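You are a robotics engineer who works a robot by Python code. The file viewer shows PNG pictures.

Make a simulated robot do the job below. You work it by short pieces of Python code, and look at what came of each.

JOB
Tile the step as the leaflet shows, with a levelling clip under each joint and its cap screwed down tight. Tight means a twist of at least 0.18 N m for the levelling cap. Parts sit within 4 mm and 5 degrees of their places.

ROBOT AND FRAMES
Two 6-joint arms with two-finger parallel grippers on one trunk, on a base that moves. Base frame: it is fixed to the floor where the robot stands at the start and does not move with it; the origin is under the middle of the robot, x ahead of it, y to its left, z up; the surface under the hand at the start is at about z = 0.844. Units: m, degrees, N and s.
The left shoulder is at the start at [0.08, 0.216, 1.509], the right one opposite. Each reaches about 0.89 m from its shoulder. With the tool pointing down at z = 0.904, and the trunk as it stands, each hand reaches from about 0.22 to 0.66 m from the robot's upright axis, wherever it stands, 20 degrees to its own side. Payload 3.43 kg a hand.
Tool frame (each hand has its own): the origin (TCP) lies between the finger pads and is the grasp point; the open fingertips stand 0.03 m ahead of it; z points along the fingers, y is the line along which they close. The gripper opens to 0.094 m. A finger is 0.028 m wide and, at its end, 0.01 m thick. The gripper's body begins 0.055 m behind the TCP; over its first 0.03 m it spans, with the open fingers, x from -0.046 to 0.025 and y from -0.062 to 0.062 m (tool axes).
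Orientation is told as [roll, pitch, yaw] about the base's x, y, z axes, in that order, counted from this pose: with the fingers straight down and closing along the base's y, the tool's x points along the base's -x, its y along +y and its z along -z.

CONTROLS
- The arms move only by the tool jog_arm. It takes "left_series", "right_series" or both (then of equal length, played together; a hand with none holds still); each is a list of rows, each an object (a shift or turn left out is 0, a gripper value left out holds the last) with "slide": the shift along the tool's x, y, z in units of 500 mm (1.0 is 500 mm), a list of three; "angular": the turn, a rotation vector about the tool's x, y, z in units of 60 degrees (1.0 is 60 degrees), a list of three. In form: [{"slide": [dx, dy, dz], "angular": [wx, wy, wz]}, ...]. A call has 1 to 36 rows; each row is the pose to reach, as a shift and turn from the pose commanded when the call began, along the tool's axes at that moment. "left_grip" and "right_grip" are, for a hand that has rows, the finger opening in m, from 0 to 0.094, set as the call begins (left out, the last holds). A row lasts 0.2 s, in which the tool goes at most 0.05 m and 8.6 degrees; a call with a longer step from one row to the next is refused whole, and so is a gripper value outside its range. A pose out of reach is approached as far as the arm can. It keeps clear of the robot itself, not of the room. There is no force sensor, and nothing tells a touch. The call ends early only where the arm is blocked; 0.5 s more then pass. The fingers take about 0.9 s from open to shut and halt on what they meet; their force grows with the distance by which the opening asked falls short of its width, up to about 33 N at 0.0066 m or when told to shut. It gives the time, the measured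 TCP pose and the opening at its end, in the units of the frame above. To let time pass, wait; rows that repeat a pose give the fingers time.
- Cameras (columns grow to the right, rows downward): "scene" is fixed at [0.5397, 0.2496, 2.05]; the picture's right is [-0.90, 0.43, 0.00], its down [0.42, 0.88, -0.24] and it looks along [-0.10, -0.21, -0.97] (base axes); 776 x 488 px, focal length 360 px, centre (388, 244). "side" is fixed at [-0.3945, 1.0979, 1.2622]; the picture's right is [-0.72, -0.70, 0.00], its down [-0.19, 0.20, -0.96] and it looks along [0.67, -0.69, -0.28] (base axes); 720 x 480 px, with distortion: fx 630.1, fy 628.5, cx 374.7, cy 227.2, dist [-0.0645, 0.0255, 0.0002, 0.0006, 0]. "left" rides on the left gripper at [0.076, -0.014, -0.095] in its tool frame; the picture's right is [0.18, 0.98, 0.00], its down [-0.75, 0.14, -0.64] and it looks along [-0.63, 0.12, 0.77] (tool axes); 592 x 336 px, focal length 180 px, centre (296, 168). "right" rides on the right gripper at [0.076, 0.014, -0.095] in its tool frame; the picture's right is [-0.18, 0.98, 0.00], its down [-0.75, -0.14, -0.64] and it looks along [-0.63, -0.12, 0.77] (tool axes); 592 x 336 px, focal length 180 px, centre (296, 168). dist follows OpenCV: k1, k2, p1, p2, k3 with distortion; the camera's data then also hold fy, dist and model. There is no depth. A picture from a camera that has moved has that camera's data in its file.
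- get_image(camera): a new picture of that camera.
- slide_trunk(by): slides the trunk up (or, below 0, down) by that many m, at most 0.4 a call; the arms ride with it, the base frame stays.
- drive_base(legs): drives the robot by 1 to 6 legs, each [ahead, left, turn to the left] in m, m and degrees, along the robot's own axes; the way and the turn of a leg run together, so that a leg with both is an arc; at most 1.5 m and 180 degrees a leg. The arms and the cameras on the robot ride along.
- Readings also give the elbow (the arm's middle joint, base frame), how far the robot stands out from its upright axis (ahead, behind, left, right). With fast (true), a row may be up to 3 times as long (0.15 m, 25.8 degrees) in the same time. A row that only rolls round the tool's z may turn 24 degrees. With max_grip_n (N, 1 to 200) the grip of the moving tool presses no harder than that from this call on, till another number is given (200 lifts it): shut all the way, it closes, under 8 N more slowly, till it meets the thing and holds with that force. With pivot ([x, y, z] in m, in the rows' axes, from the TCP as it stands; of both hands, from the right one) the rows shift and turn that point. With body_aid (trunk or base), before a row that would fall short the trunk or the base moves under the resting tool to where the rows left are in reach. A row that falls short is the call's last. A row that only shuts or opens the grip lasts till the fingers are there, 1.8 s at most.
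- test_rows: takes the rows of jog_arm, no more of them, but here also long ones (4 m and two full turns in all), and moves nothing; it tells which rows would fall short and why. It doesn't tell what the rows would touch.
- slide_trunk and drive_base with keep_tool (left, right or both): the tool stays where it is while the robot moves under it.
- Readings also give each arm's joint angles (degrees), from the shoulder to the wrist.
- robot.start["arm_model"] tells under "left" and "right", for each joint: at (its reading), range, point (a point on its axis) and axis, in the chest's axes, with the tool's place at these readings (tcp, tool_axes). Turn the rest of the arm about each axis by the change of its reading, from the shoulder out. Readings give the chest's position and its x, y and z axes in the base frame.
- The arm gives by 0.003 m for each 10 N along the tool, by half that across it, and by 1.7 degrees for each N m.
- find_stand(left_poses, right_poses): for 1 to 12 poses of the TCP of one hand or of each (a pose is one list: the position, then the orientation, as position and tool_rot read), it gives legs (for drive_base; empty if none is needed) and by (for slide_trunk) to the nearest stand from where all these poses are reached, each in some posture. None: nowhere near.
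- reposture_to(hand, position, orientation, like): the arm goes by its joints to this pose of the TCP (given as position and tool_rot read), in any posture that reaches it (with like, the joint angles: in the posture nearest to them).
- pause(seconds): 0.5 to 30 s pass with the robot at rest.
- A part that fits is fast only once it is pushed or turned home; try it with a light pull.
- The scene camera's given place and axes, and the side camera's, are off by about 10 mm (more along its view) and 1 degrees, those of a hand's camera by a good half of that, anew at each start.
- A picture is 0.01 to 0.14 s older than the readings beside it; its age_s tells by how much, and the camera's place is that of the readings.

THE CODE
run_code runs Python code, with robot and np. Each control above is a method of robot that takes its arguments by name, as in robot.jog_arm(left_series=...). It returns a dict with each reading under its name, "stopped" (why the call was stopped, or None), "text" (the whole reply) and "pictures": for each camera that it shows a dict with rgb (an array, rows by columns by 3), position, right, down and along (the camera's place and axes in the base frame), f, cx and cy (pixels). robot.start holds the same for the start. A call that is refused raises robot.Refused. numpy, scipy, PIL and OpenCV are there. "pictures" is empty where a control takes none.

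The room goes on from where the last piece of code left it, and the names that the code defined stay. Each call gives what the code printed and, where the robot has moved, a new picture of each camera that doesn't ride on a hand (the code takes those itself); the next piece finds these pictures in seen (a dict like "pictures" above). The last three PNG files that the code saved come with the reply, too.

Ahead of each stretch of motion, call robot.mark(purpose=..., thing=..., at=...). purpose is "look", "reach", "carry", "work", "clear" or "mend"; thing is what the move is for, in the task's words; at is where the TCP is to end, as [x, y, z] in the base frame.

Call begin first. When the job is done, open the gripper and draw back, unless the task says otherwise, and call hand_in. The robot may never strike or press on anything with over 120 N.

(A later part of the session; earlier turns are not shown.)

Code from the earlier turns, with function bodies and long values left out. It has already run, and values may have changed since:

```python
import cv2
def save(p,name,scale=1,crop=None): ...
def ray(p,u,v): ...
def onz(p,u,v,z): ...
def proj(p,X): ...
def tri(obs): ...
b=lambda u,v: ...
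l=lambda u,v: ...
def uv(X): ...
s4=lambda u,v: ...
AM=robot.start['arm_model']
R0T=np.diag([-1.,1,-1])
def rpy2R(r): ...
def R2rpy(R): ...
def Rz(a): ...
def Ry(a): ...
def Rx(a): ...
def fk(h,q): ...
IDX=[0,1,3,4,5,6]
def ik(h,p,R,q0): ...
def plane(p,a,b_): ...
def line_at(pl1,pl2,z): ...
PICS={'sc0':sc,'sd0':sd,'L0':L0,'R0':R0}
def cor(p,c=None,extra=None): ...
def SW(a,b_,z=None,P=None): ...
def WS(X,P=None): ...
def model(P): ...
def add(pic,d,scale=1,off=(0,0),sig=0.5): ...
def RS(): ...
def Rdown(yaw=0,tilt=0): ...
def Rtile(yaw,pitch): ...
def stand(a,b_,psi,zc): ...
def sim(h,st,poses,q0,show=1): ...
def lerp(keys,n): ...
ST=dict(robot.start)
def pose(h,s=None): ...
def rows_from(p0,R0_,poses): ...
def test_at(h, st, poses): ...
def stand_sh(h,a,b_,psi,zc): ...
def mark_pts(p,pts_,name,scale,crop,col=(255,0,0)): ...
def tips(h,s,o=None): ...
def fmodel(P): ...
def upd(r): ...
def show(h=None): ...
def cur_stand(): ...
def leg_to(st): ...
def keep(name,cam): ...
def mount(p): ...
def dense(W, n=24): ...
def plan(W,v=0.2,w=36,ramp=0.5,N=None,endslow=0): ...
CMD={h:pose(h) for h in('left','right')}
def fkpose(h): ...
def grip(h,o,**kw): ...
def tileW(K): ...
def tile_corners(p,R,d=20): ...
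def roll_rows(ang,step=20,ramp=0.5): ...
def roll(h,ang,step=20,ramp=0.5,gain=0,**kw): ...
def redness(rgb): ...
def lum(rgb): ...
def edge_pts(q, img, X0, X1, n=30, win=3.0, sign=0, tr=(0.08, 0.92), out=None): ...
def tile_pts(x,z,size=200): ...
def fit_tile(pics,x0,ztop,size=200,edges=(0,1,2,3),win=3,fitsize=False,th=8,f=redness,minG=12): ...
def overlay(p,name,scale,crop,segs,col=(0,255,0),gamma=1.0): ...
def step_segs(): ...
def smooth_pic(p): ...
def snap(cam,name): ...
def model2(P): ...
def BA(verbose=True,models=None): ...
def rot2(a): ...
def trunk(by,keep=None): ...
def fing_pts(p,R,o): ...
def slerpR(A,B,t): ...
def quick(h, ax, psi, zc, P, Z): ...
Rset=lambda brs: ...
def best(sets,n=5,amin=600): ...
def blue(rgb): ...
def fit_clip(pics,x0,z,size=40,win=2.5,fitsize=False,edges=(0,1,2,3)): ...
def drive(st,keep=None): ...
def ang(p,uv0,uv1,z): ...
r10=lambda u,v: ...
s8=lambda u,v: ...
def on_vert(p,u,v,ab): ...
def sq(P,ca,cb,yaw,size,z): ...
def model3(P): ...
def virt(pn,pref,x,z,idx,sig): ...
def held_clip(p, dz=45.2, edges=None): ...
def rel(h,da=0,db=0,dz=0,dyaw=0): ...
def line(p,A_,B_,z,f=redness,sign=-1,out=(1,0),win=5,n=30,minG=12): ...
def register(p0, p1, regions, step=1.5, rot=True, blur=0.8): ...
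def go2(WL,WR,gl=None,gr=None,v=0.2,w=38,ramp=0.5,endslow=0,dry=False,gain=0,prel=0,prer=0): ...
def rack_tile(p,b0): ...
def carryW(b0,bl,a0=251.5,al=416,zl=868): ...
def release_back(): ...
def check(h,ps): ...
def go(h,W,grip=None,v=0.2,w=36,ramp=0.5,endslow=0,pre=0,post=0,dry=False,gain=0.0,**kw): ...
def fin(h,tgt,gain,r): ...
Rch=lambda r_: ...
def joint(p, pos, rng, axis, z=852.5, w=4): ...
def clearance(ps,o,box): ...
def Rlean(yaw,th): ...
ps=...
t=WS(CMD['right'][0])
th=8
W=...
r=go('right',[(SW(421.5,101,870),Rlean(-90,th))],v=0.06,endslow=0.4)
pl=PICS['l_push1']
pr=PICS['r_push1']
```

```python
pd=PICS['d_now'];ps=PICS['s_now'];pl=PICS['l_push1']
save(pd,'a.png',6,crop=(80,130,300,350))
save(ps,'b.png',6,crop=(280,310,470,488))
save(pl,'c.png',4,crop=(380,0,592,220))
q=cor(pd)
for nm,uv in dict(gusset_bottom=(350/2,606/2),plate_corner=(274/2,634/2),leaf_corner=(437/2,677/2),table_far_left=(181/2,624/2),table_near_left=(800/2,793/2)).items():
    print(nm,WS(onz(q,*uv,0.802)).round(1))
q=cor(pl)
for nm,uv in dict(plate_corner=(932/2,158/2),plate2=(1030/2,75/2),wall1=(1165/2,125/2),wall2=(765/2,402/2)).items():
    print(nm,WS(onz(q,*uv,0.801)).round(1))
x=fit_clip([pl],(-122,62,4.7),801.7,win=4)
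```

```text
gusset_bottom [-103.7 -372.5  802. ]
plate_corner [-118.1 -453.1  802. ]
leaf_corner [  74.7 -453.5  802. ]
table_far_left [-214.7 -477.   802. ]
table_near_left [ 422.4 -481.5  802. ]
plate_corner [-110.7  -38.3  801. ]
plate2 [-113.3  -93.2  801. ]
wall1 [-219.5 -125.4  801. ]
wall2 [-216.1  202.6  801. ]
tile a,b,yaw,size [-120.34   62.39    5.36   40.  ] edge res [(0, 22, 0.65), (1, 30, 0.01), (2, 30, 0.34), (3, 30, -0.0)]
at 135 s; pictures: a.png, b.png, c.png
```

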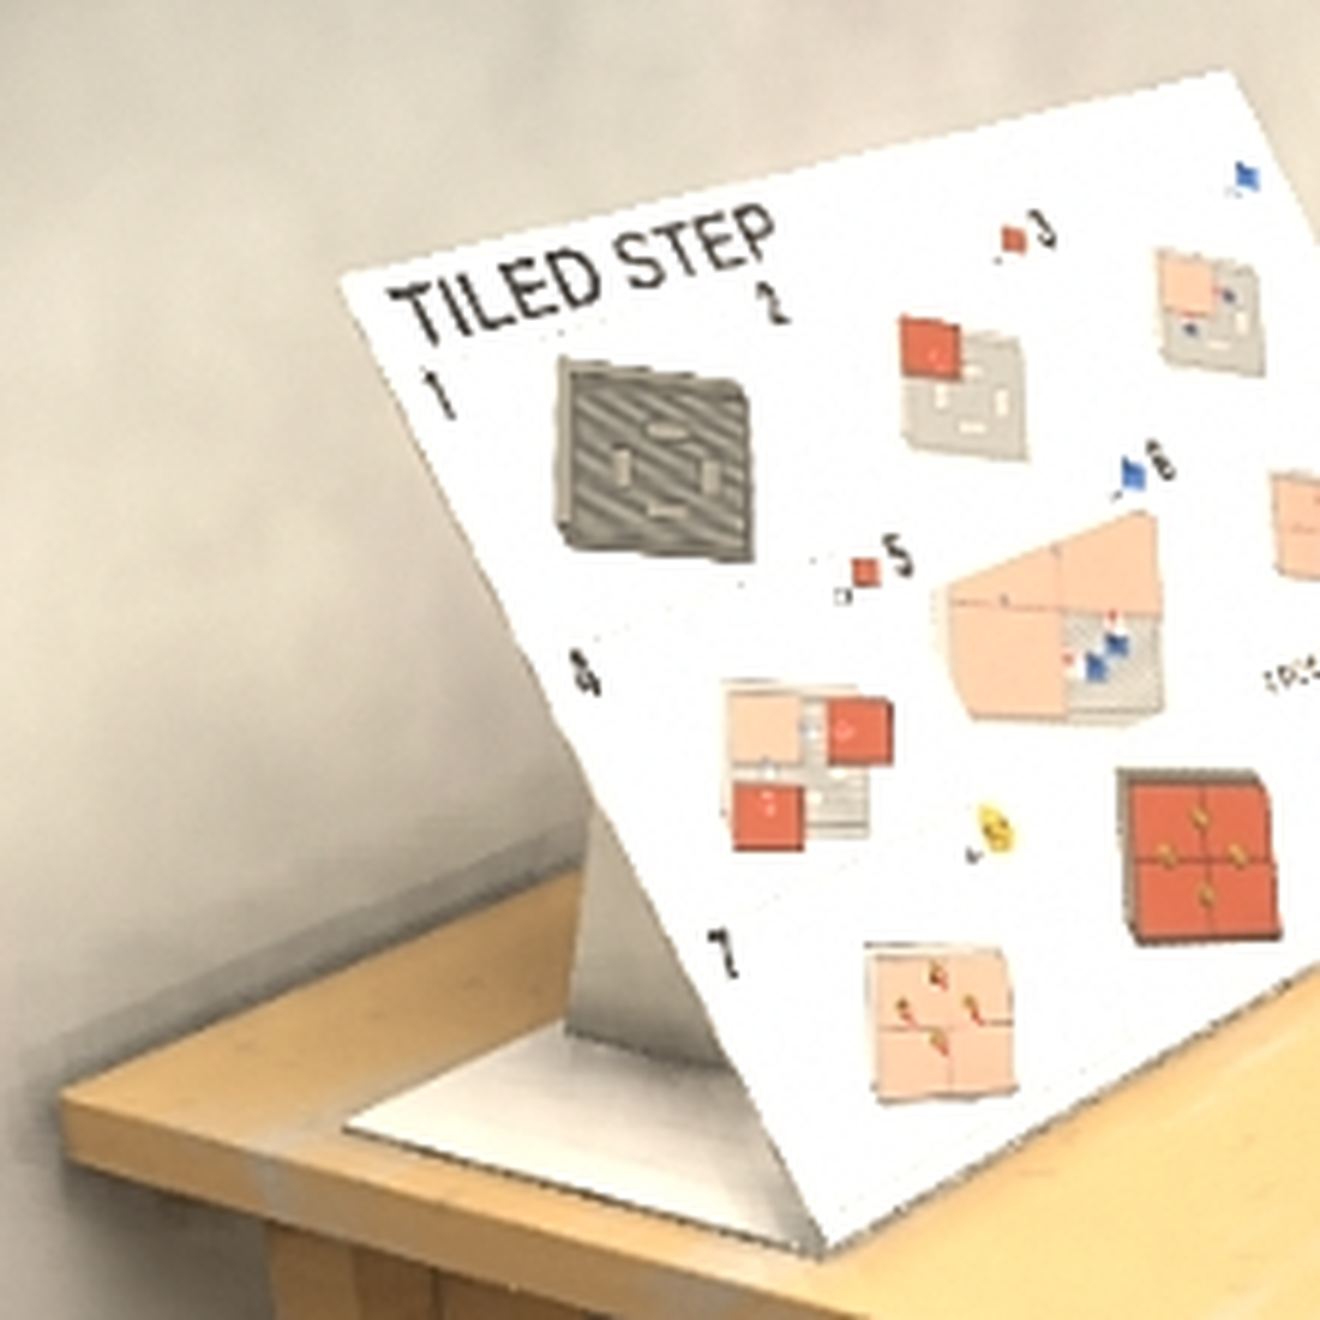

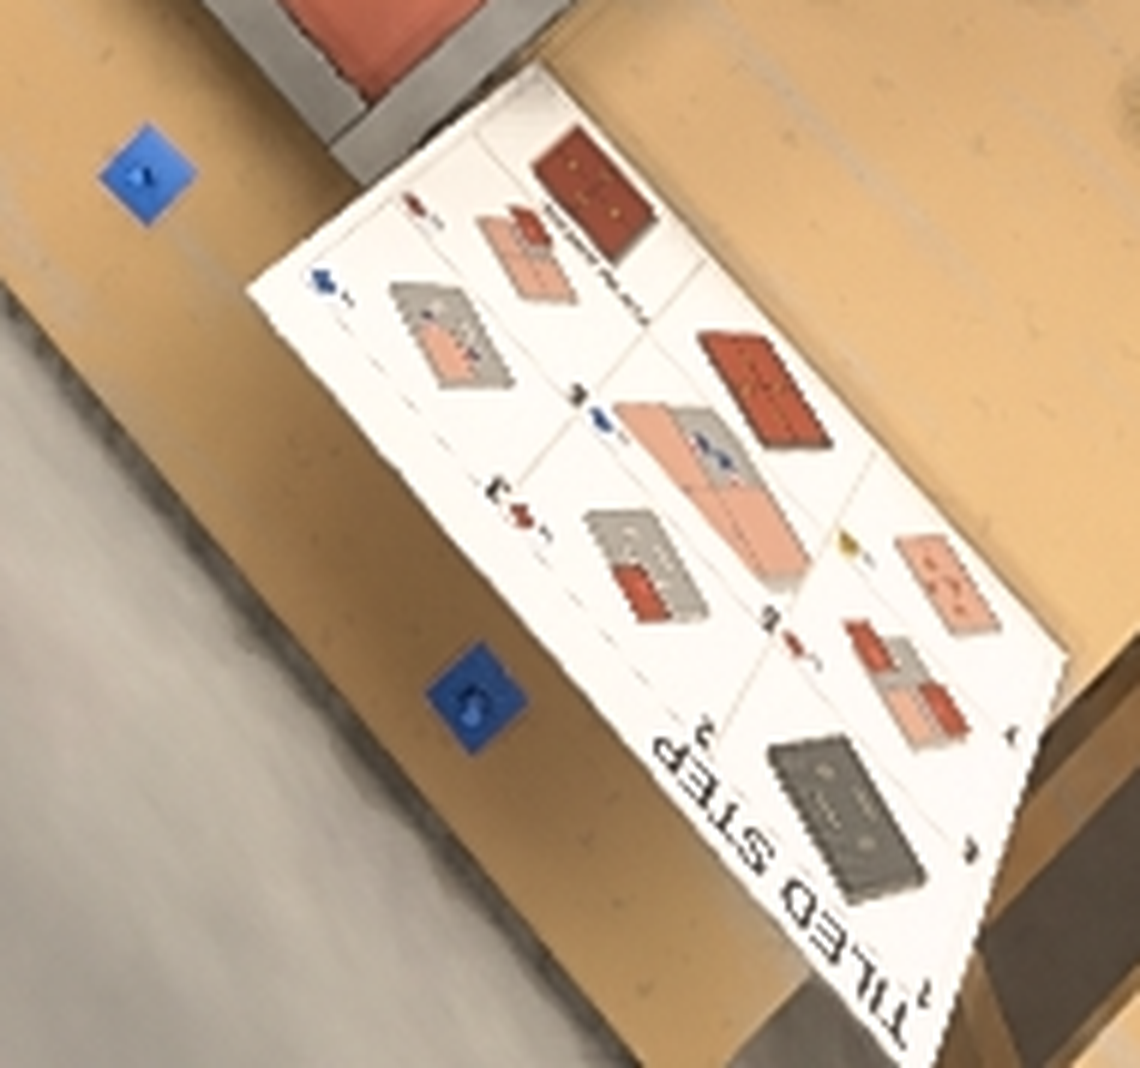

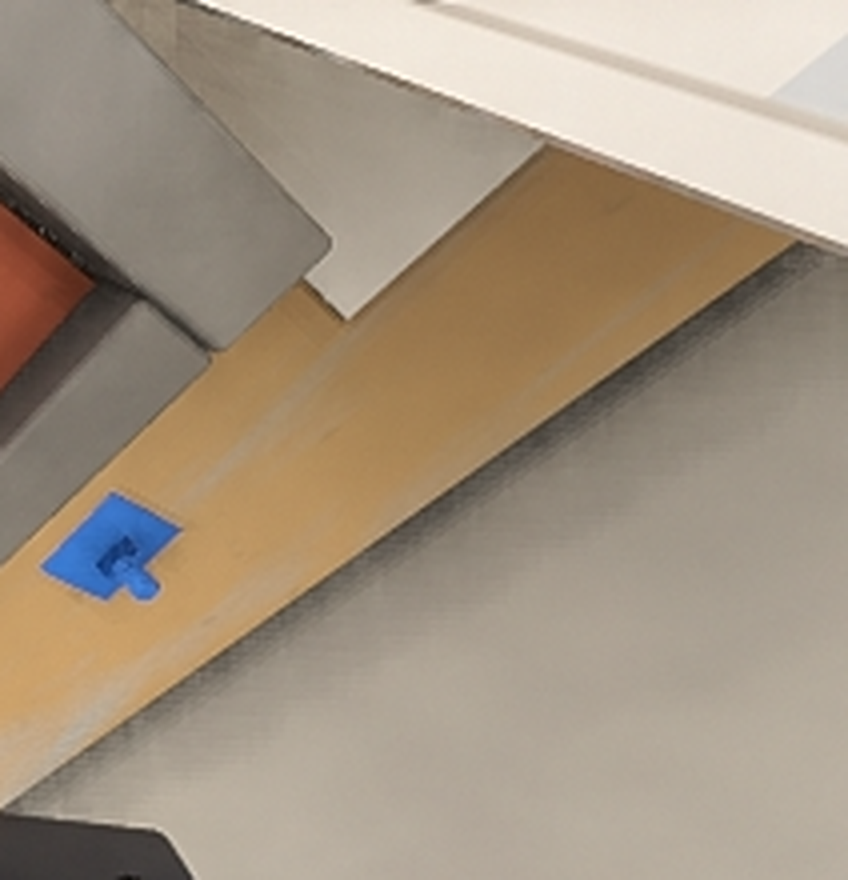

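```python
def gam(p,g): return (255*(p['rgb']/255.)**g).astype(np.uint8)
pd=PICS['d_now'];ps=PICS['s_now']
save(gam(pd,0.6),'a.png',5,crop=(200,330,420,480))
save(gam(ps,0.7),'b.png',8,crop=(100,140,220,240))
save(gam(pd,0.6),'c.png',8,crop=(330,60,440,210))
print(WS(cor(pd)['position']),WS(cor(ps)['position']))
print(np.array(AM['left']['range']))
def on_b(q,u,v,b_):
    X0=WS(q['position']);X1=WS(onz(q,u,v,0.8));t=(b_-X0[1])/(X1[1]-X0[1]);return X0+t*(X1-X0)
q=cor(pd)
print(on_b(q,80+595/6,130+815/6,-372),on_b(q,80+567/6,130+1035/6,-372))
print(on_b(q,80+342/6,130+275/6,-454),on_b(q,80+1228/6,130+70/6,-38))
```

```text
[  751.6966 -1173.4868  1263.4119] [ 104.9609  -96.5891 2044.443 ]
[[-107.  107.]
 [ -66.  124.]
 [   0.    0.]
 [   2.  147.]
 [-164.  164.]
 [-115.  115.]
 [-172.  172.]]
[ -82.9104 -372.      880.2509] [-105.4817 -372.      802.4923]
[ -73.7096 -454.     1066.2301] [ -70.3309  -38.     1067.393 ]
at 135 s; pictures: a.png, b.png, c.png
```

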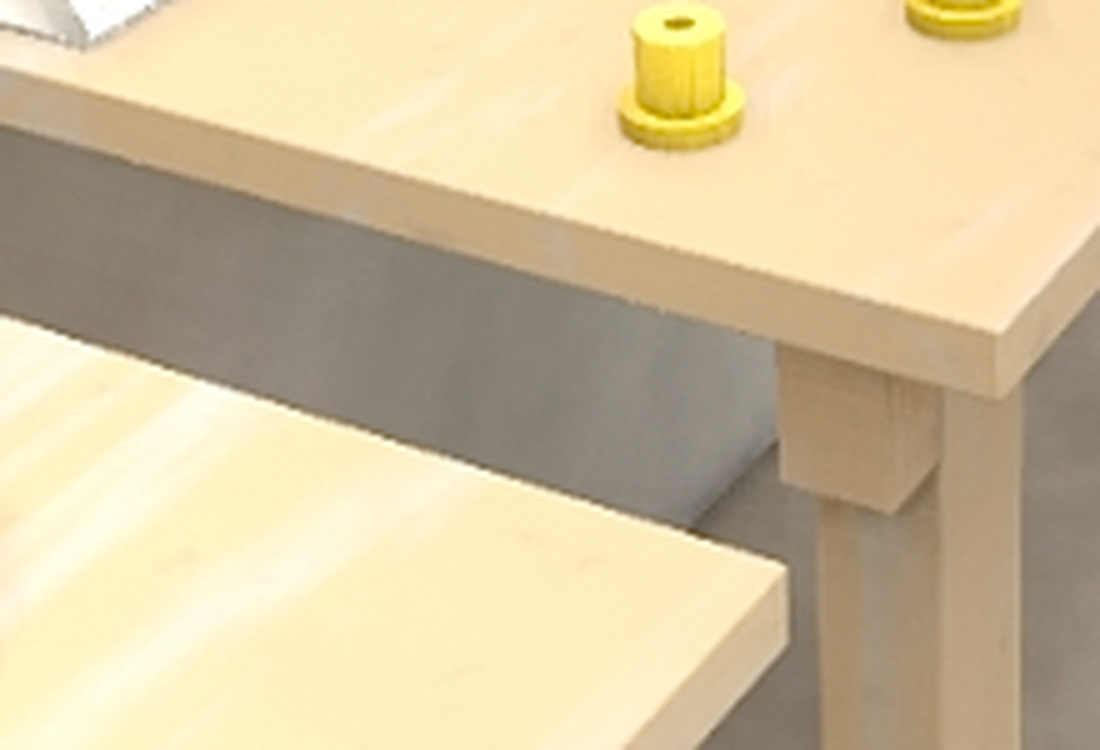

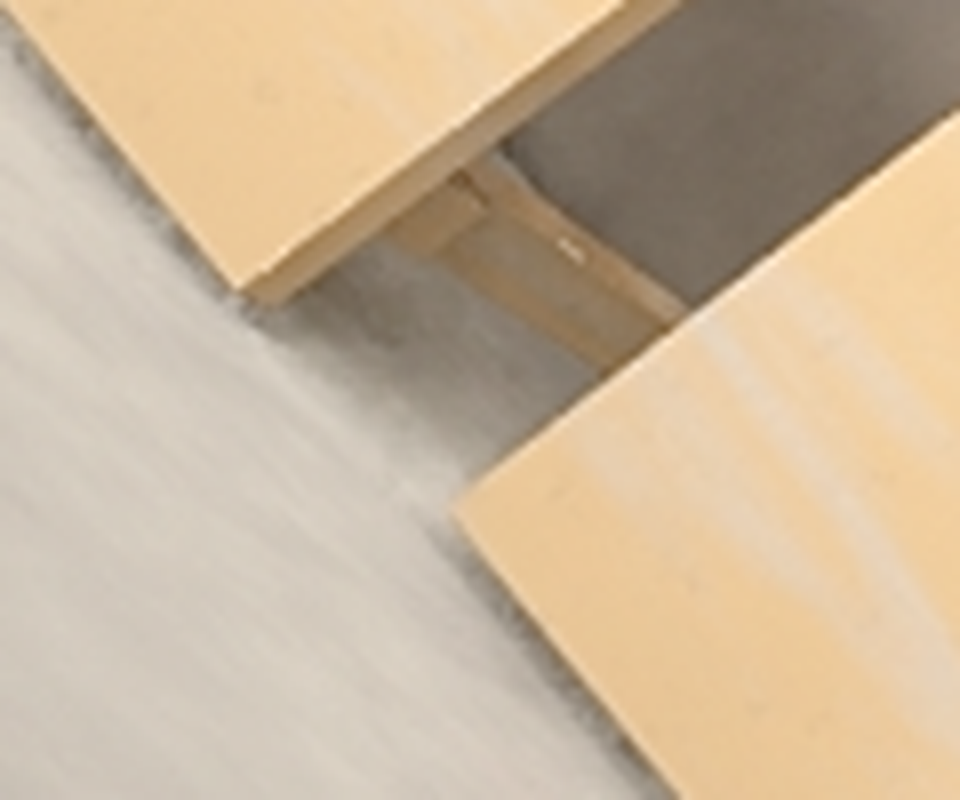

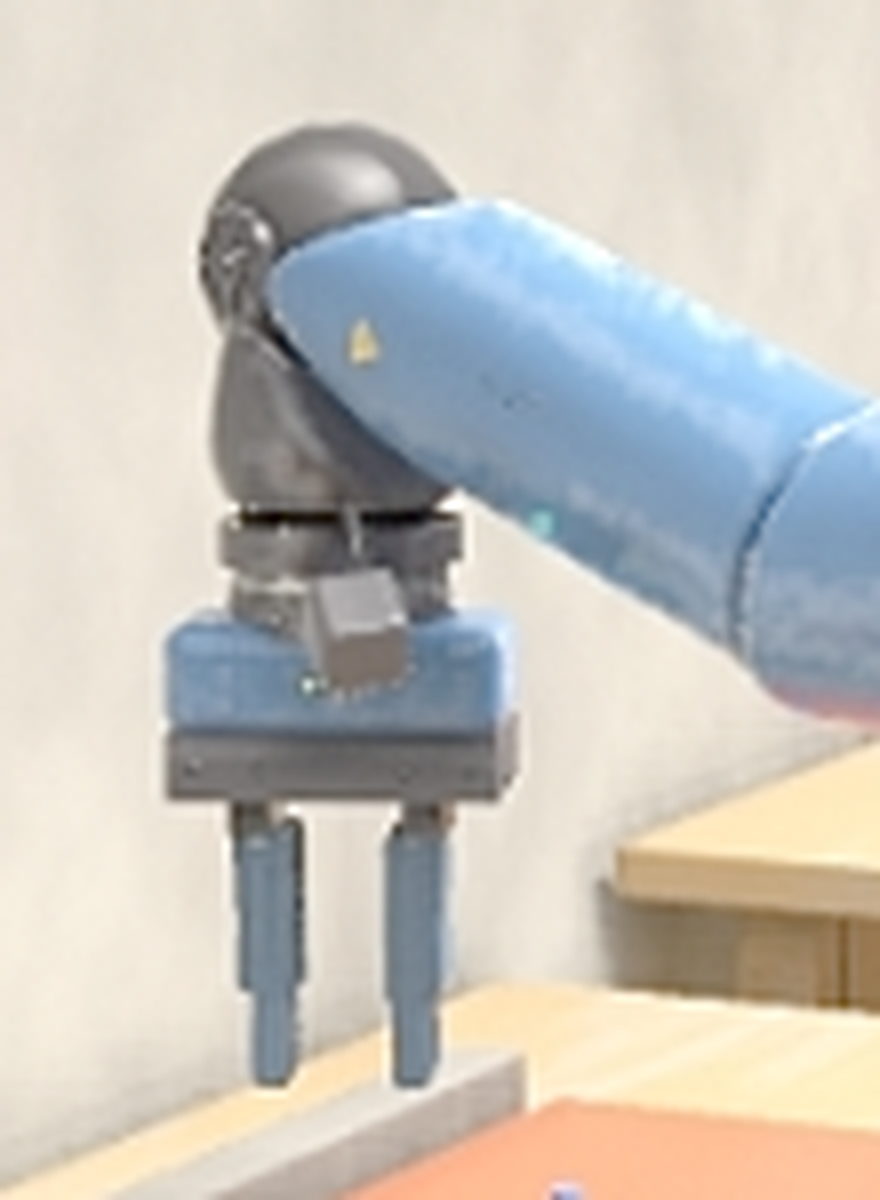

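```python
q=cor(pd)
for uv in [(200+700/5,330+522/5),(200+775/5,330+440/5)]: print('side',WS(onz(q,*uv,0.0)).round())
q2=cor(ps)
for uv in [(100+510/8,140+150/8),(100+560/8,140+208/8)]: print('scene',WS(onz(q2,*uv,0.0)).round())
for uv in [(100+452/8,140+510/8),(100+238/8,140+290/8)]: print('table corners',WS(onz(q2,*uv,0.801)).round())
# gripper width from the side picture
pL,RL=pd.get('toolL',None) or pose('left')
def ray(q,u,v):
    X=onz(q,u,v,0.5);d=X-q['position'];return q['position'],d/np.linalg.norm(d)
for nm,uv,x_ in [('rail L',(330+166/8,60+798/8),.025),('rail R',(330+500/8,60+800/8),.025),('cam L',(330+312/8,60+630/8),.085),('cam R',(330+408/8,60+630/8),.085),('ball top',(330+335/8,60+123/8),0),('ball L',(330+200/8,60+255/8),0),('wrist L',(330+210/8,60+420/8),0),('flange L',(330+220/8,60+540/8),0),('flange R',(330+463/8,60+540/8),0),('blue top',(330+190/8,60+615/8),0.025)]:
    o,d=ray(q,*uv);o=RL.T@(o-pL);d=RL.T@d;t=(x_-o[0])/d[0];print(nm,((o+t*d)*1000).round(1))
pl=PICS['l_push1'];ql=cor(pl);p_,R_=pl['est']
for nm,uv in [('rail',(352/2,362/2)),('rail',(860/2,415/2)),('rail2',(288/2,458/2)),('rail2',(900/2,512/2))]:
    o,d=ray(ql,*uv);o=R_.T@(o-p_);d=R_.T@d
    print(nm,[((o+(x_-o[0])/d[0]*d)*1000).round(1) for x_ in(.02,.025)])
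```

```text
side [-228.  409.    0.]
side [-231.  519.    0.]
scene [-220. 1581.    0.]
scene [-219. 1515.    0.]
table corners [-214.  794.  801.]
table corners [-225.  950.  801.]
Traceback (most recent call last):
  File "code3", line 11, in onz
    o,d=ray(p,u,v); return o+d*(z-o[2])/d[2]
        ~~~^^^^^^^
  File "code75", line 9, in ray
    X=onz(q,u,v,0.5);d=X-q['position'];return q['position'],d/np.linalg.norm(d)
  File "code3", line 11, in onz
    o,d=ray(p,u,v); return o+d*(z-o[2])/d[2]
        ~~~^^^^^^^
  File "code75", line 9, in ray
    X=onz(q,u,v,0.5);d=X-q['position'];return q['position'],d/np.linalg.norm(d)
RecursionError: maximum recursion depth exceeded
at 135 s; pictures: none, as the robot has not moved
```

```python
def ray(p,u,v):
    if 'dist' in p:
        K=np.array([[p['f'],0,p['cx']],[0,p['fy'],p['cy']],[0,0,1]])
        x,y=cv2.undistortPoints(np.array([[[u,v]]],float),K,np.array(p['dist']))[0,0]
    else: x,y=(u-p['cx'])/p['f'],(v-p['cy'])/p['f']
    d=x*np.array(p['right'])+y*np.array(p['down'])+np.array(p['along'])
    return np.array(p['position']),d/np.linalg.norm(d)
q=cor(pd);pL,RL=pose('left')
for nm,uv,x_ in [('rail L',(330+166/8,60+798/8),.025),('rail R',(330+500/8,60+800/8),.025),('cam L',(330+312/8,60+630/8),.085),('cam R',(330+408/8,60+630/8),.085),('ball top',(330+335/8,60+123/8),0),('ball L',(330+200/8,60+255/8),0),('wrist L',(330+210/8,60+420/8),0),('flange L',(330+220/8,60+540/8),0),('flange R',(330+463/8,60+540/8),0),('blue top',(330+190/8,60+615/8),0.025)]:
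    o,d=ray(q,*uv);o=RL.T@(o-pL);d=RL.T@d;t=(x_-o[0])/d[0];print(nm,((o+t*d)*1000).round(1))
pl=PICS['l_push1'];ql=cor(pl);p_,R_=pl['est']
for nm,uv in [('rail',(352/2,362/2)),('rail',(860/2,415/2)),('rail2',(288/2,458/2)),('rail2',(900/2,512/2))]:
    o,d=ray(ql,*uv);o=R_.T@(o-p_);d=R_.T@d
    print(nm,[((o+(x_-o[0])/d[0]*d)*1000).round(1) for x_ in(.02,.025)])
print(ST.keys())
print({k:ST[k] for k in ST if 'out' in k or 'trunk' in k})
```

```text
rail L [ 25.   46.8 -57.6]
rail R [ 25.  -47.7 -57.9]
cam L [  85.    -4.  -113.7]
cam R [  85.   -29.7 -113.8]
ball top [   0.    -0.5 -242.5]
ball L [   0.    38.  -206.8]
wrist L [   0.    36.1 -161. ]
flange L [   0.    33.9 -127.3]
flange R [   0.   -35.1 -127.4]
blue top [  25.    38.8 -109.4]
rail [array([ 20. , -49.2, -53.3]), array([ 25. , -46. , -57.6])]
rail [array([ 20. ,  57. , -51.1]), array([ 25. ,  50.5, -55.6])]
rail2 [array([ 20. , -48.7, -72.7]), array([ 25. , -45.5, -75.2])]
rail2 [array([ 20. ,  51.3, -72.8]), array([ 25. ,  45.3, -75.3])]
dict_keys(['stopped', 'text', 'time_s', 'left_position', 'left_tool_rot', 'left_opening', 'left_joint angles', 'left_elbow', 'right_position', 'right_tool_rot', 'right_opening', 'right_joint angles', 'right_elbow', 'trunk travel left (down, up)', 'robot x, y, heading', 'stands out', 'chest position', 'chest axes', 'pictures', 'arm_model', "right joints allow a turn about the tool's z of", "left joints allow a turn about the tool's z of", 'right hand out of reach, approached as far as the arm can'])
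{'trunk travel left (down, up)': [-0.758, 0.082], 'stands out': [0.612, 0.379, 0.353, 0.357], "right joints allow a turn about the tool's z of": [60.0, -280.0], "left joints allow a turn about the tool's z of": [120.0, -220.0], 'right hand out of reach, approached as far as the arm can': "row 5 (row 5: the arm would meet the robot's body; short by 0.005 m and 8.0 degrees)"}
at 135 s; pictures: none, as the robot has not moved
```

```python
def Rfw(yaw,tilt,roll_=0): return RS()@Rz(yaw)@Ry(-tilt)@Rz(roll_)@R0T
q=np.array(ST['left_joint angles'],float);p_,R_,P_=fk('left',q)
print(np.round((P_-p_)@R_*1000,1));print(np.round(P_*1000,1))
def gridbox(lo,hi,st=5):
    ax=[np.linspace(l,h,max(2,int((h-l)/st)+1)) for l,h in zip(lo,hi)];G=np.stack(np.meshgrid(*ax,indexing='ij'),-1).reshape(-1,3)
    return G[((G<=np.array(lo)+.01)|(G>=np.array(hi)-.01)).any(1)]
def quad(p0,p1,b0,b1,st=5):
    return np.array([[p0[0]+t*(p1[0]-p0[0]),b_,p0[1]+t*(p1[1]-p0[1])] for t in np.linspace(0,1,int(np.hypot(p1[0]-p0[0],p1[1]-p0[1])/st)+1) for b_ in np.linspace(b0,b1,int((b1-b0)/st)+1)])
OB={'leaflet':np.r_[quad((82,801),(-73,1067),-454,-37,6)],
    'brace':quad((-113,801),(-47,1022),-375,-112),
    'foot':quad((-115,804),(-20,804),-454,-38,6),
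    'kerb':np.r_[gridbox((-29,-29,840),(0,380,874)),gridbox((0,-29,860),(380,0,874))],
    'tiles':np.r_[quad((0,852.5),(200,852.5),0,404,8),quad((200,852.5),(403,852.5),0,201,8)],
    'posts':np.r_[gridbox((96,199,852),(104,207,877),4),gridbox((197,95,852),(205,103,877),4)],
    'wall':quad((-224,801),(-224,1200),-450,450,8),
    'table':quad((-217,801),(-30,801),-400,300,7),
    'rack':np.r_[gridbox((174,476,840),(330,660,852),8),gridbox((151,644,812),(352,652,1012),8)]}
OBW={k:np.array([SW(*x) for x in v]) for k,v in OB.items()}
def segd(X,A,B):
    d=B-A;t=np.clip((X-A)@d/max(d@d,1e-12),0,1);return np.linalg.norm(X-A-t[:,None]*d,axis=1)
def boxd(Xt,lo,hi): return np.linalg.norm(np.maximum(np.maximum(np.array(lo)-Xt,Xt-np.array(hi)),0),axis=1)
def armclear(h,st,q,o=0.03,obs=None):
    c,Rc=st;p,R,P=fk(h,q);p=c+Rc@p;R=Rc@R;P=P@Rc.T+c;out={};ax=(P[4]-P[5]);ax/=np.linalg.norm(ax);sy=-1 if h=='left' else 1
    for k in (obs or OBW):
        X=OBW[k];Xt=(X-p)@R*1000
        d={'fore':min(segd(X,P[5],P[5]+ax*.17).min()*1000-40,segd(X,P[5]+ax*.19,P[5]+ax*.28).min()*1000-48),'elbow':np.linalg.norm(X-P[3],axis=1).min()*1000-62,'upper':segd(X,P[1],P[3]).min()*1000-62,
           'wrist':segd(X,P[5],p-R[:,2]*.135).min()*1000-38,'body':boxd(Xt,(-46,-48,-112),(25,48,-55)).min(),'cam':boxd(Xt,(25,sy*15-16,-135),(106,sy*15+16,-92)).min(),
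           'fing':min(boxd(Xt,(-14,-o*500-10,0),(14,o*500+10,30)).min(),boxd(Xt,(-14,-o*500-17,-55),(14,o*500+17,5)).min())}
        n=min(d,key=d.get);out[k]=(round(d[n]),n)
    return out
print(armclear('left',cur_stand(),q))
def Dpose(th,da=0,db=0,dz=0,s=18,head=88.3,D=(-164.4,-261.5),zlow=816.5):
    t=np.radians(th);zT=zlow+30*np.cos(t)+14*np.sin(t);hz=s*np.sin(t);h_=np.radians(head)
    return SW(D[0]+hz*np.cos(h_)+da,D[1]+hz*np.sin(h_)+db,zT+dz),Rfw(head,th,180)
for th in (60,65,70):
  for sa,sb,psi in ((365,160,-60),(365,200,-60),(365,240,-60),(365,280,-60)):
    p,R=Dpose(th);w=WS(p-R[:,2]*.205);r=np.hypot(w[0]-sa,w[1]-sb);zc=w[2]+np.sqrt(668**2-r*r)
    st=stand_sh('left',sa,sb,psi,zc);qq,e=ik('left',st[1].T@(p-st[0]),st[1].T@R,[80,50,0,40,85,-60,-95])
    print(th,sb,'zc %.0f'%zc,qq[IDX].round(),'e %.1f'%e,{k:v for k,v in armclear('left',st,qq).items() if v[0]<40})
```

```text
[[ 336.5 -359.5 -562.1]
 [ 336.3 -359.2 -460.2]
 [ 306.7 -327.6 -360.5]
 [ 214.3 -228.9 -142.6]
 [ 140.5 -150.  -138.6]
 [   0.     0.  -205. ]
 [   0.    -0.  -135. ]]
[[  79.6  215.7  102.1]
 [  79.6  215.7    0.2]
 [ 122.1  222.8  -99.6]
 [ 254.6  245.2 -318. ]
 [ 361.2  263.3 -322.3]
 [ 564.   297.6 -256.6]
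 [ 563.7  297.5 -326.6]]
{'leaflet': (114, 'fing'), 'brace': (184, 'body'), 'foot': (187, 'fing'), 'kerb': (84, 'fing'), 'tiles': (83, 'fing'), 'posts': (102, 'fing'), 'wall': (249, 'body'), 'table': (160, 'fing'), 'rack': (377, 'body')}
60 160 zc 1292 [ 84.  41.  37. -62. -63. -93.] e 0.0 {'leaflet': (-14, 'fore'), 'brace': (10, 'body'), 'foot': (27, 'body'), 'wall': (13, 'body'), 'table': (16, 'fing')}
60 200 zc 1262 [ 87.  44.  37. -60. -61. -97.] e 0.0 {'leaflet': (-3, 'fore'), 'brace': (10, 'body'), 'foot': (27, 'body'), 'wall': (13, 'body'), 'table': (16, 'fing')}
60 240 zc 1223 [  91.   48.   37.  -58.  -60. -103.] e 0.0 {'leaflet': (7, 'fore'), 'brace': (10, 'body'), 'foot': (27, 'body'), 'wall': (13, 'body'), 'table': (16, 'fing')}
60 280 zc 1171 [  94.   53.   37.  -55.  -60. -110.] e 0.0 {'leaflet': (18, 'fore'), 'brace': (10, 'body'), 'foot': (27, 'body'), 'kerb': (23, 'fore'), 'wall': (13, 'body'), 'table': (16, 'fing')}
65 160 zc 1281 [ 83.  41.  37. -68. -63. -89.] e 0.0 {'leaflet': (-4, 'fore'), 'brace': (7, 'body'), 'foot': (19, 'body'), 'wall': (13, 'body'), 'table': (16, 'fing')}
65 200 zc 1252 [ 86.  44.  37. -66. -61. -94.] e 0.0 {'leaflet': (6, 'fore'), 'brace': (7, 'body'), 'foot': (19, 'body'), 'kerb': (36, 'fore'), 'wall': (13, 'body'), 'table': (16, 'fing')}
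65 240 zc 1216 [ 90.  47.  37. -64. -59. -99.] e 0.0 {'leaflet': (17, 'fore'), 'brace': (7, 'body'), 'foot': (19, 'body'), 'kerb': (25, 'fore'), 'wall': (13, 'body'), 'table': (16, 'fing')}
65 280 zc 1167 [  93.   52.   37.  -61.  -58. -105.] e 0.0 {'leaflet': (27, 'fore'), 'brace': (7, 'body'), 'foot': (19, 'body'), 'kerb': (10, 'fore'), 'tiles': (32, 'fore'), 'wall': (13, 'body'), 'table': (16, 'fing')}
70 160 zc 1267 [ 82.  40.  37. -74. -64. -86.] e 0.0 {'leaflet': (4, 'fore'), 'brace': (5, 'body'), 'foot': (12, 'body'), 'kerb': (25, 'fore'), 'wall': (13, 'body'), 'table': (15, 'body')}
70 200 zc 1240 [ 86.  43.  37. -72. -61. -90.] e 0.0 {'leaflet': (15, 'fore'), 'brace': (5, 'body'), 'foot': (12, 'body'), 'kerb': (20, 'fore'), 'wall': (13, 'body'), 'table': (15, 'body')}
70 240 zc 1205 [ 89.  46.  37. -70. -59. -95.] e 0.0 {'leaflet': (26, 'fore'), 'brace': (5, 'body'), 'foot': (12, 'body'), 'kerb': (9, 'fore'), 'tiles': (30, 'fore'), 'wall': (13, 'body'), 'table': (15, 'body')}
70 280 zc 1160 [  92.   51.   37.  -67.  -57. -101.] e 0.0 {'leaflet': (37, 'fore'), 'brace': (5, 'body'), 'foot': (12, 'body'), 'kerb': (-5, 'fore'), 'tiles': (16, 'fore'), 'wall': (13, 'body'), 'table': (15, 'body')}
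at 135 s; pictures: none, as the robot has not moved
```

```python
def PZ(p,R): return (WS(p),RS().T@R[:,2])
dn=np.array([0,0,-1.]);fw=np.array([1.,0,0])
t65=np.radians(66);zD=816.5+42.2+30*np.cos(t65)+14*np.sin(t65)
gP4=[('left',[PZ(SW(304+16,227,zD),Rfw(0,66,180)),PZ(SW(304+16,201,zD),Rfw(0,66,180))])]
gC=[('left',[PZ(SW(-115,62,850),Rfw(5,25)),PZ(SW(232,303,892),Rfw(0,25))])]
gRack=[('right',[((251.5,648,990),dn),((251.5,648,1058),dn)])]
gLay=[('right',[((416,308,850),fw),((480,308,850),fw),((425,303,878),dn),((303,425,878),dn)])]
caps=[(245.4,-95.9),(337.9,-190.1),(323.9,-301.3),(277.9,-410.2)];posts=[(100,203),(201,100),(201,303),(304,201)]
gCap=[('left',[((a,b_,848),dn) for a,b_ in caps]+[((a,b_,920),dn) for a,b_ in posts])]
print('all');best([gP4,gC,gRack+gLay,gCap],6)
print('no C');best([gP4,gRack+gLay,gCap],6)
print('no caps');best([gP4,gC,gRack+gLay],6)
print('caps');best([gCap],4)
```

```text
all
760 100 -30 [np.int64(1332), np.int64(1300), np.int64(1348), np.int64(1508)] 0.1
780 110 -35 [np.int64(1332), np.int64(1300), np.int64(1332), np.int64(1476)] -0.4
750 100 -30 [np.int64(1300), np.int64(1300), np.int64(1348), np.int64(1508)] -2.1
760 100 -35 [np.int64(1300), np.int64(1300), np.int64(1332), np.int64(1508)] -2.5
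750 100 -25 [np.int64(1300), np.int64(1300), np.int64(1364), np.int64(1508)] -2.5
750 100 -35 [np.int64(1300), np.int64(1300), np.int64(1332), np.int64(1508)] -2.7
no C
770 40 -20 [np.int64(1332), np.int64(1380), np.int64(1380)] 8.1
770 50 -20 [np.int64(1332), np.int64(1364), np.int64(1380)] 7.8
800 110 -20 [np.int64(1332), np.int64(1364), np.int64(1396)] 7.8
810 110 -25 [np.int64(1332), np.int64(1348), np.int64(1396)] 7.4
800 110 -25 [np.int64(1332), np.int64(1348), np.int64(1412)] 7.2
810 110 -20 [np.int64(1332), np.int64(1364), np.int64(1380)] 7.0
no caps
690 40 -35 [np.int64(1300), np.int64(1348), np.int64(1380)] 19.0
690 30 -35 [np.int64(1332), np.int64(1332), np.int64(1380)] 18.3
710 40 -30 [np.int64(1332), np.int64(1300), np.int64(1380)] 17.5
700 40 -35 [np.int64(1300), np.int64(1332), np.int64(1380)] 16.7
680 40 -35 [np.int64(1300), np.int64(1348), np.int64(1396)] 16.1
720 40 -30 [np.int64(1332), np.int64(1300), np.int64(1380)] 16.0
caps
760 150 -20 [np.int64(1444)] 34.1
810 90 -40 [np.int64(1444)] 33.9
800 110 -35 [np.int64(1444)] 33.8
770 140 -25 [np.int64(1444)] 33.5
at 135 s; pictures: none, as the robot has not moved
```

```python
RC=Rfw(5.4,25)
WR=[(SW(442,106,880),Rlean(-90,8),(0.4,0.3)),(SW(480,260,965),Rdown(-60),(0.4,0.4)),(SW(521,479,1000),Rdown(-22))]
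WL=[(SW(-115.3,62.9,973),RC)]
pl_,pr_=go2(WL,WR,dry=True,v=0.22)
st0=cur_stand();ql=sim('left',st0,pl_,ST['left_joint angles'],show=4);qr=sim('right',st0,pr_,ST['right_joint angles'],show=4)
print([min(armclear('left',st0,q_).values()) for q_ in ql]);print([min(armclear('right',st0,q_,0.02).values()) for q_ in qr])
st1=(st0[0]-[0,0,.086],st0[1])
ps=[(SW(-115.3,62.9,887),RC),(SW(-115.3,62.9,850),RC),(SW(-115.3,62.9,935),RC),(SW(50,190,940),RC),(SW(232,303,900),Rfw(0,25)),(SW(232,303,891),Rfw(0,25)),(SW(205,303,891),Rfw(0,25))]
print(test_at('left',st1,ps));q2=sim('left',st1,ps,ql[-1]);print([min(armclear('left',st1,q_).values()) for q_ in q2])
```

```text
13 right hand would fall short: row 7, 8, 9, 10, 11, 12, 13 (row 7: joint 5 at its end (1 is at the shoulder); short by 0.022 m and 3.0 degrees; the last pose is in reach with the trunk moved by 0.05 m; with body_aid the robot looks for a place from which the rows are in reach)
0 [ 83.  85. 965.] [  10.   24.   84.    0. -107.  -46.] err 0.0 elb [0.26 0.25 1.11] wr [0.57 0.3  1.17]
4 [ 13.  77. 968.] [ 13.  28.  76.  -0. -95. -24.] err 0.0 elb [0.28 0.26 1.13] wr [0.59 0.33 1.17]
8 [-63.  69. 971.] [ 15.  35.  63.  -4. -80.   3.] err 0.0 elb [0.31 0.28 1.15] wr [0.62 0.36 1.16]
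12 [-115.   63.  973.] [ 15.  43.  48. -10. -68.  25.] err 0.0 elb [0.35 0.29 1.19] wr [0.65 0.37 1.16]
0 [426. 102. 872.] [-53.   1.  97.   8. -96. 111.] err 0.0 elb [ 0.11 -0.18  1.07] wr [0.3  0.08 1.07]
4 [470. 218. 941.] [ -38.   -7.  119.    2. -112.   75.] err 0.0 elb [ 0.08 -0.22  1.06] wr [ 0.32 -0.03  1.15]
6 [486. 293. 968.] [ -25.   -9.  125.    0. -115.   47.] err 5.5 elb [ 0.06 -0.22  1.06] wr [ 0.33 -0.1   1.17]
7 [493. 332. 976.] [ -17.   -9.  127.    0. -115.   32.] err 9.8 elb [ 0.06 -0.22  1.06] wr [ 0.34 -0.13  1.18]
8 [501. 371. 983.] [  -9.   -9.  127.   -0. -115.   18.] err 13.4 elb [ 0.06 -0.22  1.06] wr [ 0.36 -0.17  1.18]
9 [508. 410. 989.] [  -2.   -7.  126.   -0. -115.    3.] err 17.0 elb [ 0.07 -0.22  1.06] wr [ 0.37 -0.21  1.18]
10 [515. 449. 995.] [   5.   -5.  124.   -0. -115.  -10.] err 20.3 elb [ 0.09 -0.22  1.06] wr [ 0.38 -0.24  1.19]
11 [520. 474. 999.] [   9.   -3.  123.   -0. -115.  -18.] err 22.3 elb [ 0.1  -0.22  1.06] wr [ 0.39 -0.26  1.19]
12 [ 521.  479. 1000.] [   9.   -2.  123.   -0. -115.  -20.] err 22.6 elb [ 0.1  -0.22  1.06] wr [ 0.39 -0.27  1.19]
[(82, 'fing'), (75, 'fing'), (68, 'fing'), (65, 'fing'), (64, 'fing'), (62, 'fing'), (60, 'body'), (55, 'body'), (52, 'body'), (52, 'body'), (55, 'body'), (55, 'body'), (55, 'body')]
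[(3, 'fing'), (19, 'fing'), (35, 'fing'), (53, 'fing'), (76, 'fing'), (103, 'fing'), (131, 'fing'), (162, 'fing'), (197, 'fing'), (197, 'fing'), (195, 'fing'), (188, 'body'), (186, 'body')]
left hand would fall short: row 5, 6, 7 (row 5: the arm would meet the other arm; short by 0.127 m and 3.0 degrees; no clear posture reaches the last pose from here; it does with the base -0.071 m ahead and 0.071 to the left and the trunk moved by -0.15; it does with the tool turned by [12.0, 26.0, 9.0] degrees about the base axes; with body_aid the robot looks for a place from which the rows are in reach)
0 [-115.   63.  887.] [ 15.  43.  48. -10. -68.  25.] err 0.0 elb [0.35 0.29 1.1 ] wr [0.65 0.37 1.07]
1 [-115.   63.  850.] [ 15.  45.  38. -11. -60.  26.] err 0.0 elb [0.35 0.29 1.11] wr [0.65 0.37 1.04]
2 [-115.   63.  935.] [ 15.  43.  57. -10. -77.  23.] err 0.0 elb [0.34 0.29 1.1 ] wr [0.65 0.37 1.12]
3 [ 50. 190. 940.] [ -5.  27.  86. -17. -94.  39.] err 0.0 elb [0.28 0.2  1.03] wr [0.58 0.17 1.13]
4 [232. 303. 900.] [-29.  19.  91. -22. -97.  57.] err 0.0 elb [0.21 0.14 1.01] wr [ 0.48 -0.01  1.09]
5 [232. 303. 891.] [-29.  19.  90. -22. -96.  57.] err 0.0 elb [0.21 0.14 1.01] wr [ 0.48 -0.01  1.08]
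6 [205. 303. 891.] [-26.  21.  87. -21. -94.  55.] err 0.0 elb [0.23 0.14 1.02] wr [0.51 0.   1.08]
[(53, 'fing'), (16, 'fing'), (57, 'body'), (50, 'fing'), (27, 'fing'), (18, 'fing'), (7, 'fing')]
at 135 s; pictures: scene, side
```

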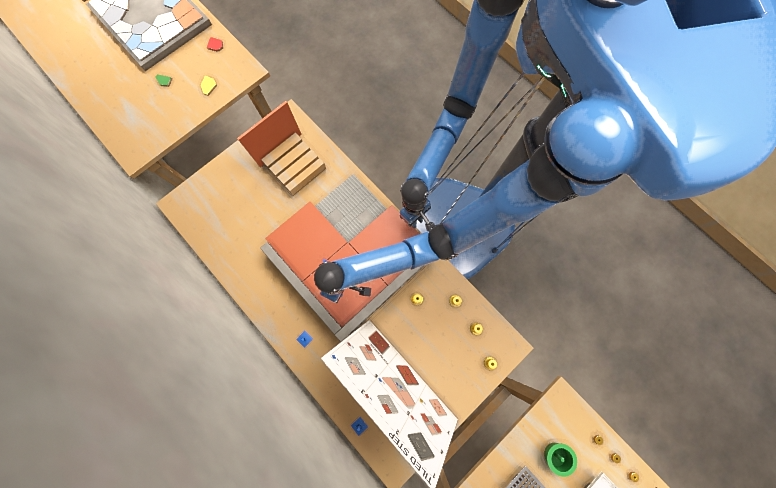

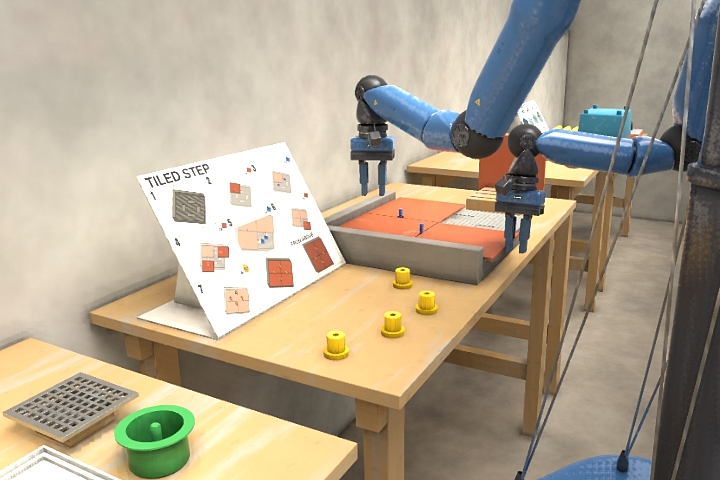

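```python
WR=[(SW(442,106,880),Rlean(-90,8),(0.4,0.3)),(SW(490,260,925),Rdown(-62),(0.4,0.4)),(SW(545,510,975),Rfw(-48,15,22))]
pl_,pr_=go2(WL,WR,dry=True,v=0.22)
t=robot.test_rows(left_series=rows_from(*CMD['left'],pl_),right_series=rows_from(*CMD['right'],pr_))['text']
assert t.startswith('every')
robot.mark(purpose='reach',thing='levelling clip',at=SW(-115.3,62.9,887).tolist())
r=go2(WL,WR,v=0.22,gr=0.034)
r=trunk(-0.086);show()
pl=snap('left','l_C0');save(pl,'a.png',2)
x=fit_clip([pl],(-120.3,62.4,5.4),801.7,win=4)
save(pl,'b.png',8,crop=(250,40,370,140))
```

```text
13 every row is in reach
left at [-114.9   63.6  973.8] off(a,b,z) [0.4 0.7 0.8] rot off [-0.08 -0.11 -0.04] open 0.03 q [15.0, 42.7, 0.0, 49.2, -10.1, -68.9, 24.6] t 138.4
right at [545.5 504.9 976.7] off(a,b,z) [ 0.5 -5.1  1.7] rot off [-0.15 -0.17 -0.11] open 0.0339 q [15.8, -8.9, 0.0, 125.9, 0.2, -101.8, -22.2] t 138.4
trunk 1.426 -> 1.3421 [-0.672, 0.168]
left [-115.3   64.6  887.2] rpy(step) [ -0.  -25.1   5.3] open 0.03 q [15.0, 42.8, 0.0, 48.7, -10.1, -68.4, 24.6]
right [544.1 507.5 890.2] rpy(step) [ -5.7 -14.1 -25.5] open 0.0339 q [15.8, -9.0, 0.0, 125.6, 0.2, -101.4, -22.1]
chest [ 719.3   31.9 1342.1] psi -32.6 t 140.0
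tile a,b,yaw,size [-121.48   62.47    4.83   40.  ] edge res [(0, 20, 0.57), (1, 30, 0.03), (2, 30, 0.24), (3, 30, 0.02)]
at 140 s; pictures: scene, side, a.png, b.png
```

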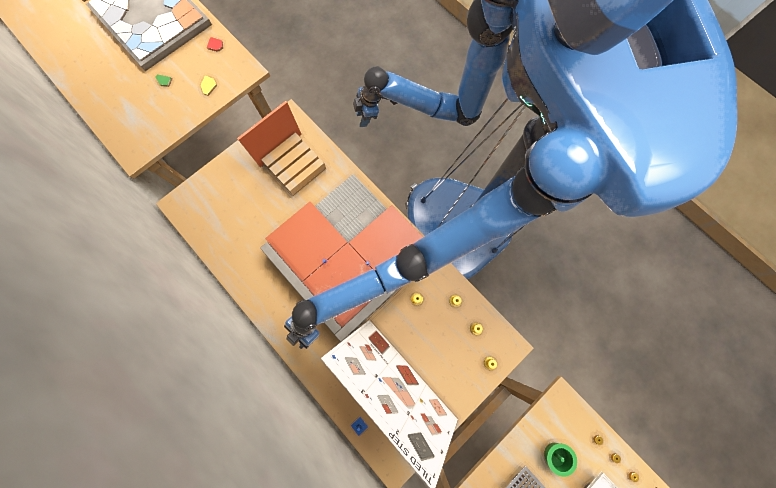

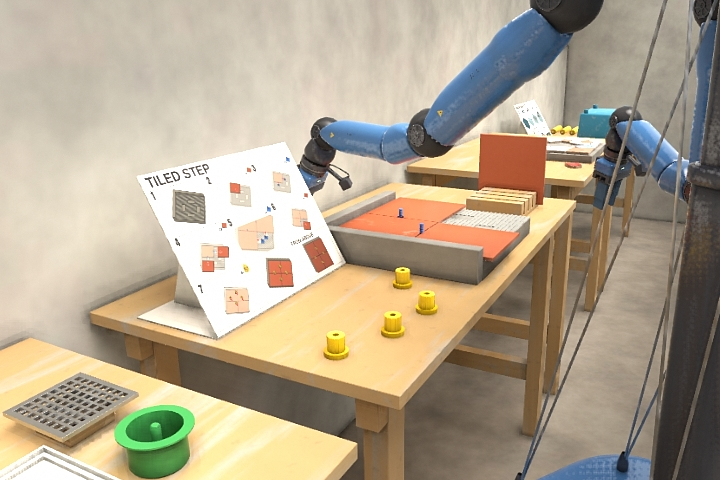

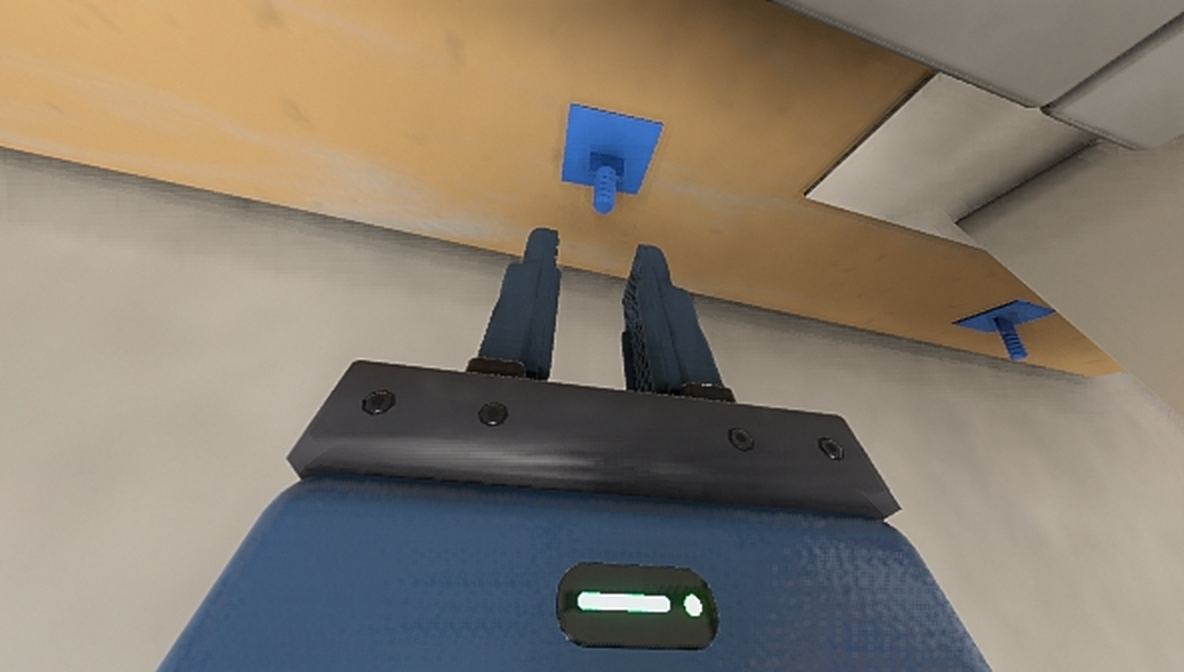

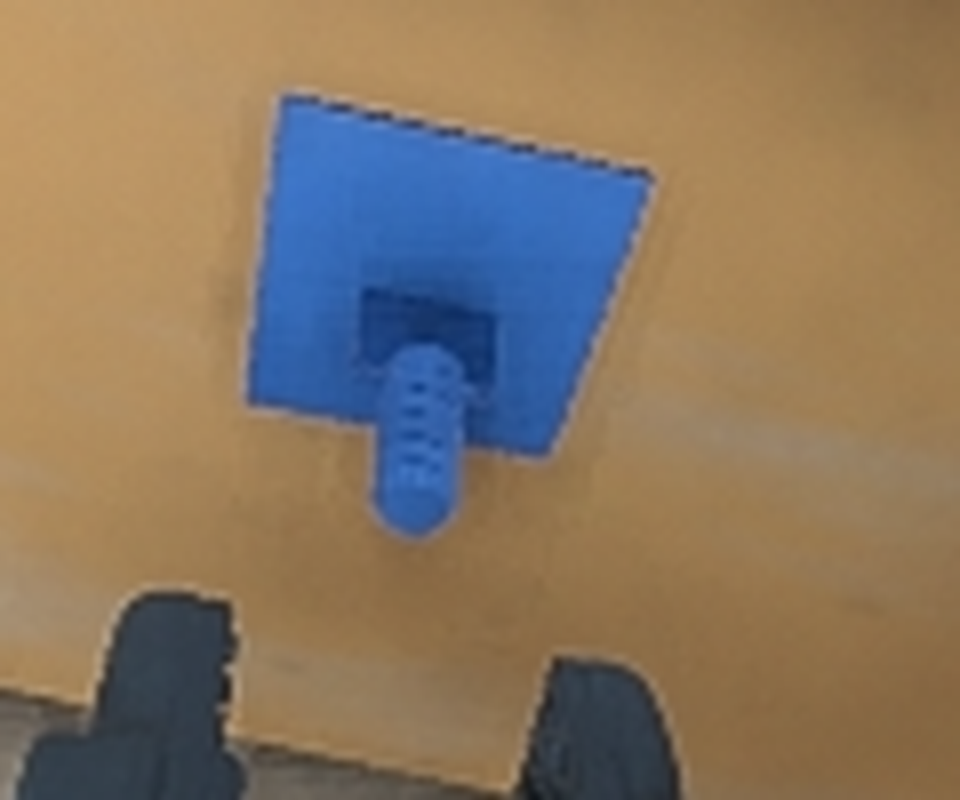

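```python
pl=PICS['l_C0'];q=cor(pl);print(WS(pl['est'][0]),WS(CMD['left'][0]))
def on_a(q,u,v,a_):
    X0=WS(q['position']);o,d=ray(q,u,v);X1=WS(o+0.1*d);t=(a_-X0[0])/(X1[0]-X0[0]);return X0+t*(X1-X0)
def on_b(q,u,v,b_):
    X0=WS(q['position']);o,d=ray(q,u,v);X1=WS(o+0.1*d);t=(b_-X0[1])/(X1[1]-X0[1]);return X0+t*(X1-X0)
for uv in [(362,287),(497,315),(362,365),(495,388)]: print('blade',on_a(q,250+uv[0]/8,40+uv[1]/8,-120).round(1))
save(pl,'a.png',7,crop=(400,40,592,220))
xD=fit_clip([pl],(-164.4,-261.5,-1.7),801.7,win=3)
print('brace foot',WS(onz(q,955/2,224/2,0.803)).round(1),WS(onz(q,1095/2,143/2,0.803)).round(1))
bb=WS(onz(q,955/2,224/2,0.803))[1]
for uv in[(1000,268),(1120,372),(1183,425)]: print('brace edge',on_b(q,uv[0]/2,uv[1]/2,bb).round(1))
print('foot',WS(onz(q,806/2,194/2,0.803)).round(1),WS(onz(q,980/2,249/2,0.803)).round(1))
```

```text
[-114.9051   64.5529  887.3837] [-115.3   62.9  887. ]
blade [-120.    70.9  804.1]
blade [-120.    54.8  802.4]
blade [-120.    69.9  816. ]
blade [-120.    54.6  814. ]
tile a,b,yaw,size [-162.79 -259.34   -1.18   40.  ] edge res [(0, 30, 0.39), (1, 30, 0.12), (2, 25, 0.43), (3, 19, 0.1)]
brace foot [-103.  -120.7  803. ] [ -54.2 -120.1  803. ]
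brace edge [ -94.7 -120.7  836. ]
brace edge [ -78.  -120.7  891.6]
brace edge [ -71.8 -120.7  911.3]
foot [-110.6  -36.2  803. ] [-112.7 -153.6  803. ]
at 140 s; pictures: a.png
```

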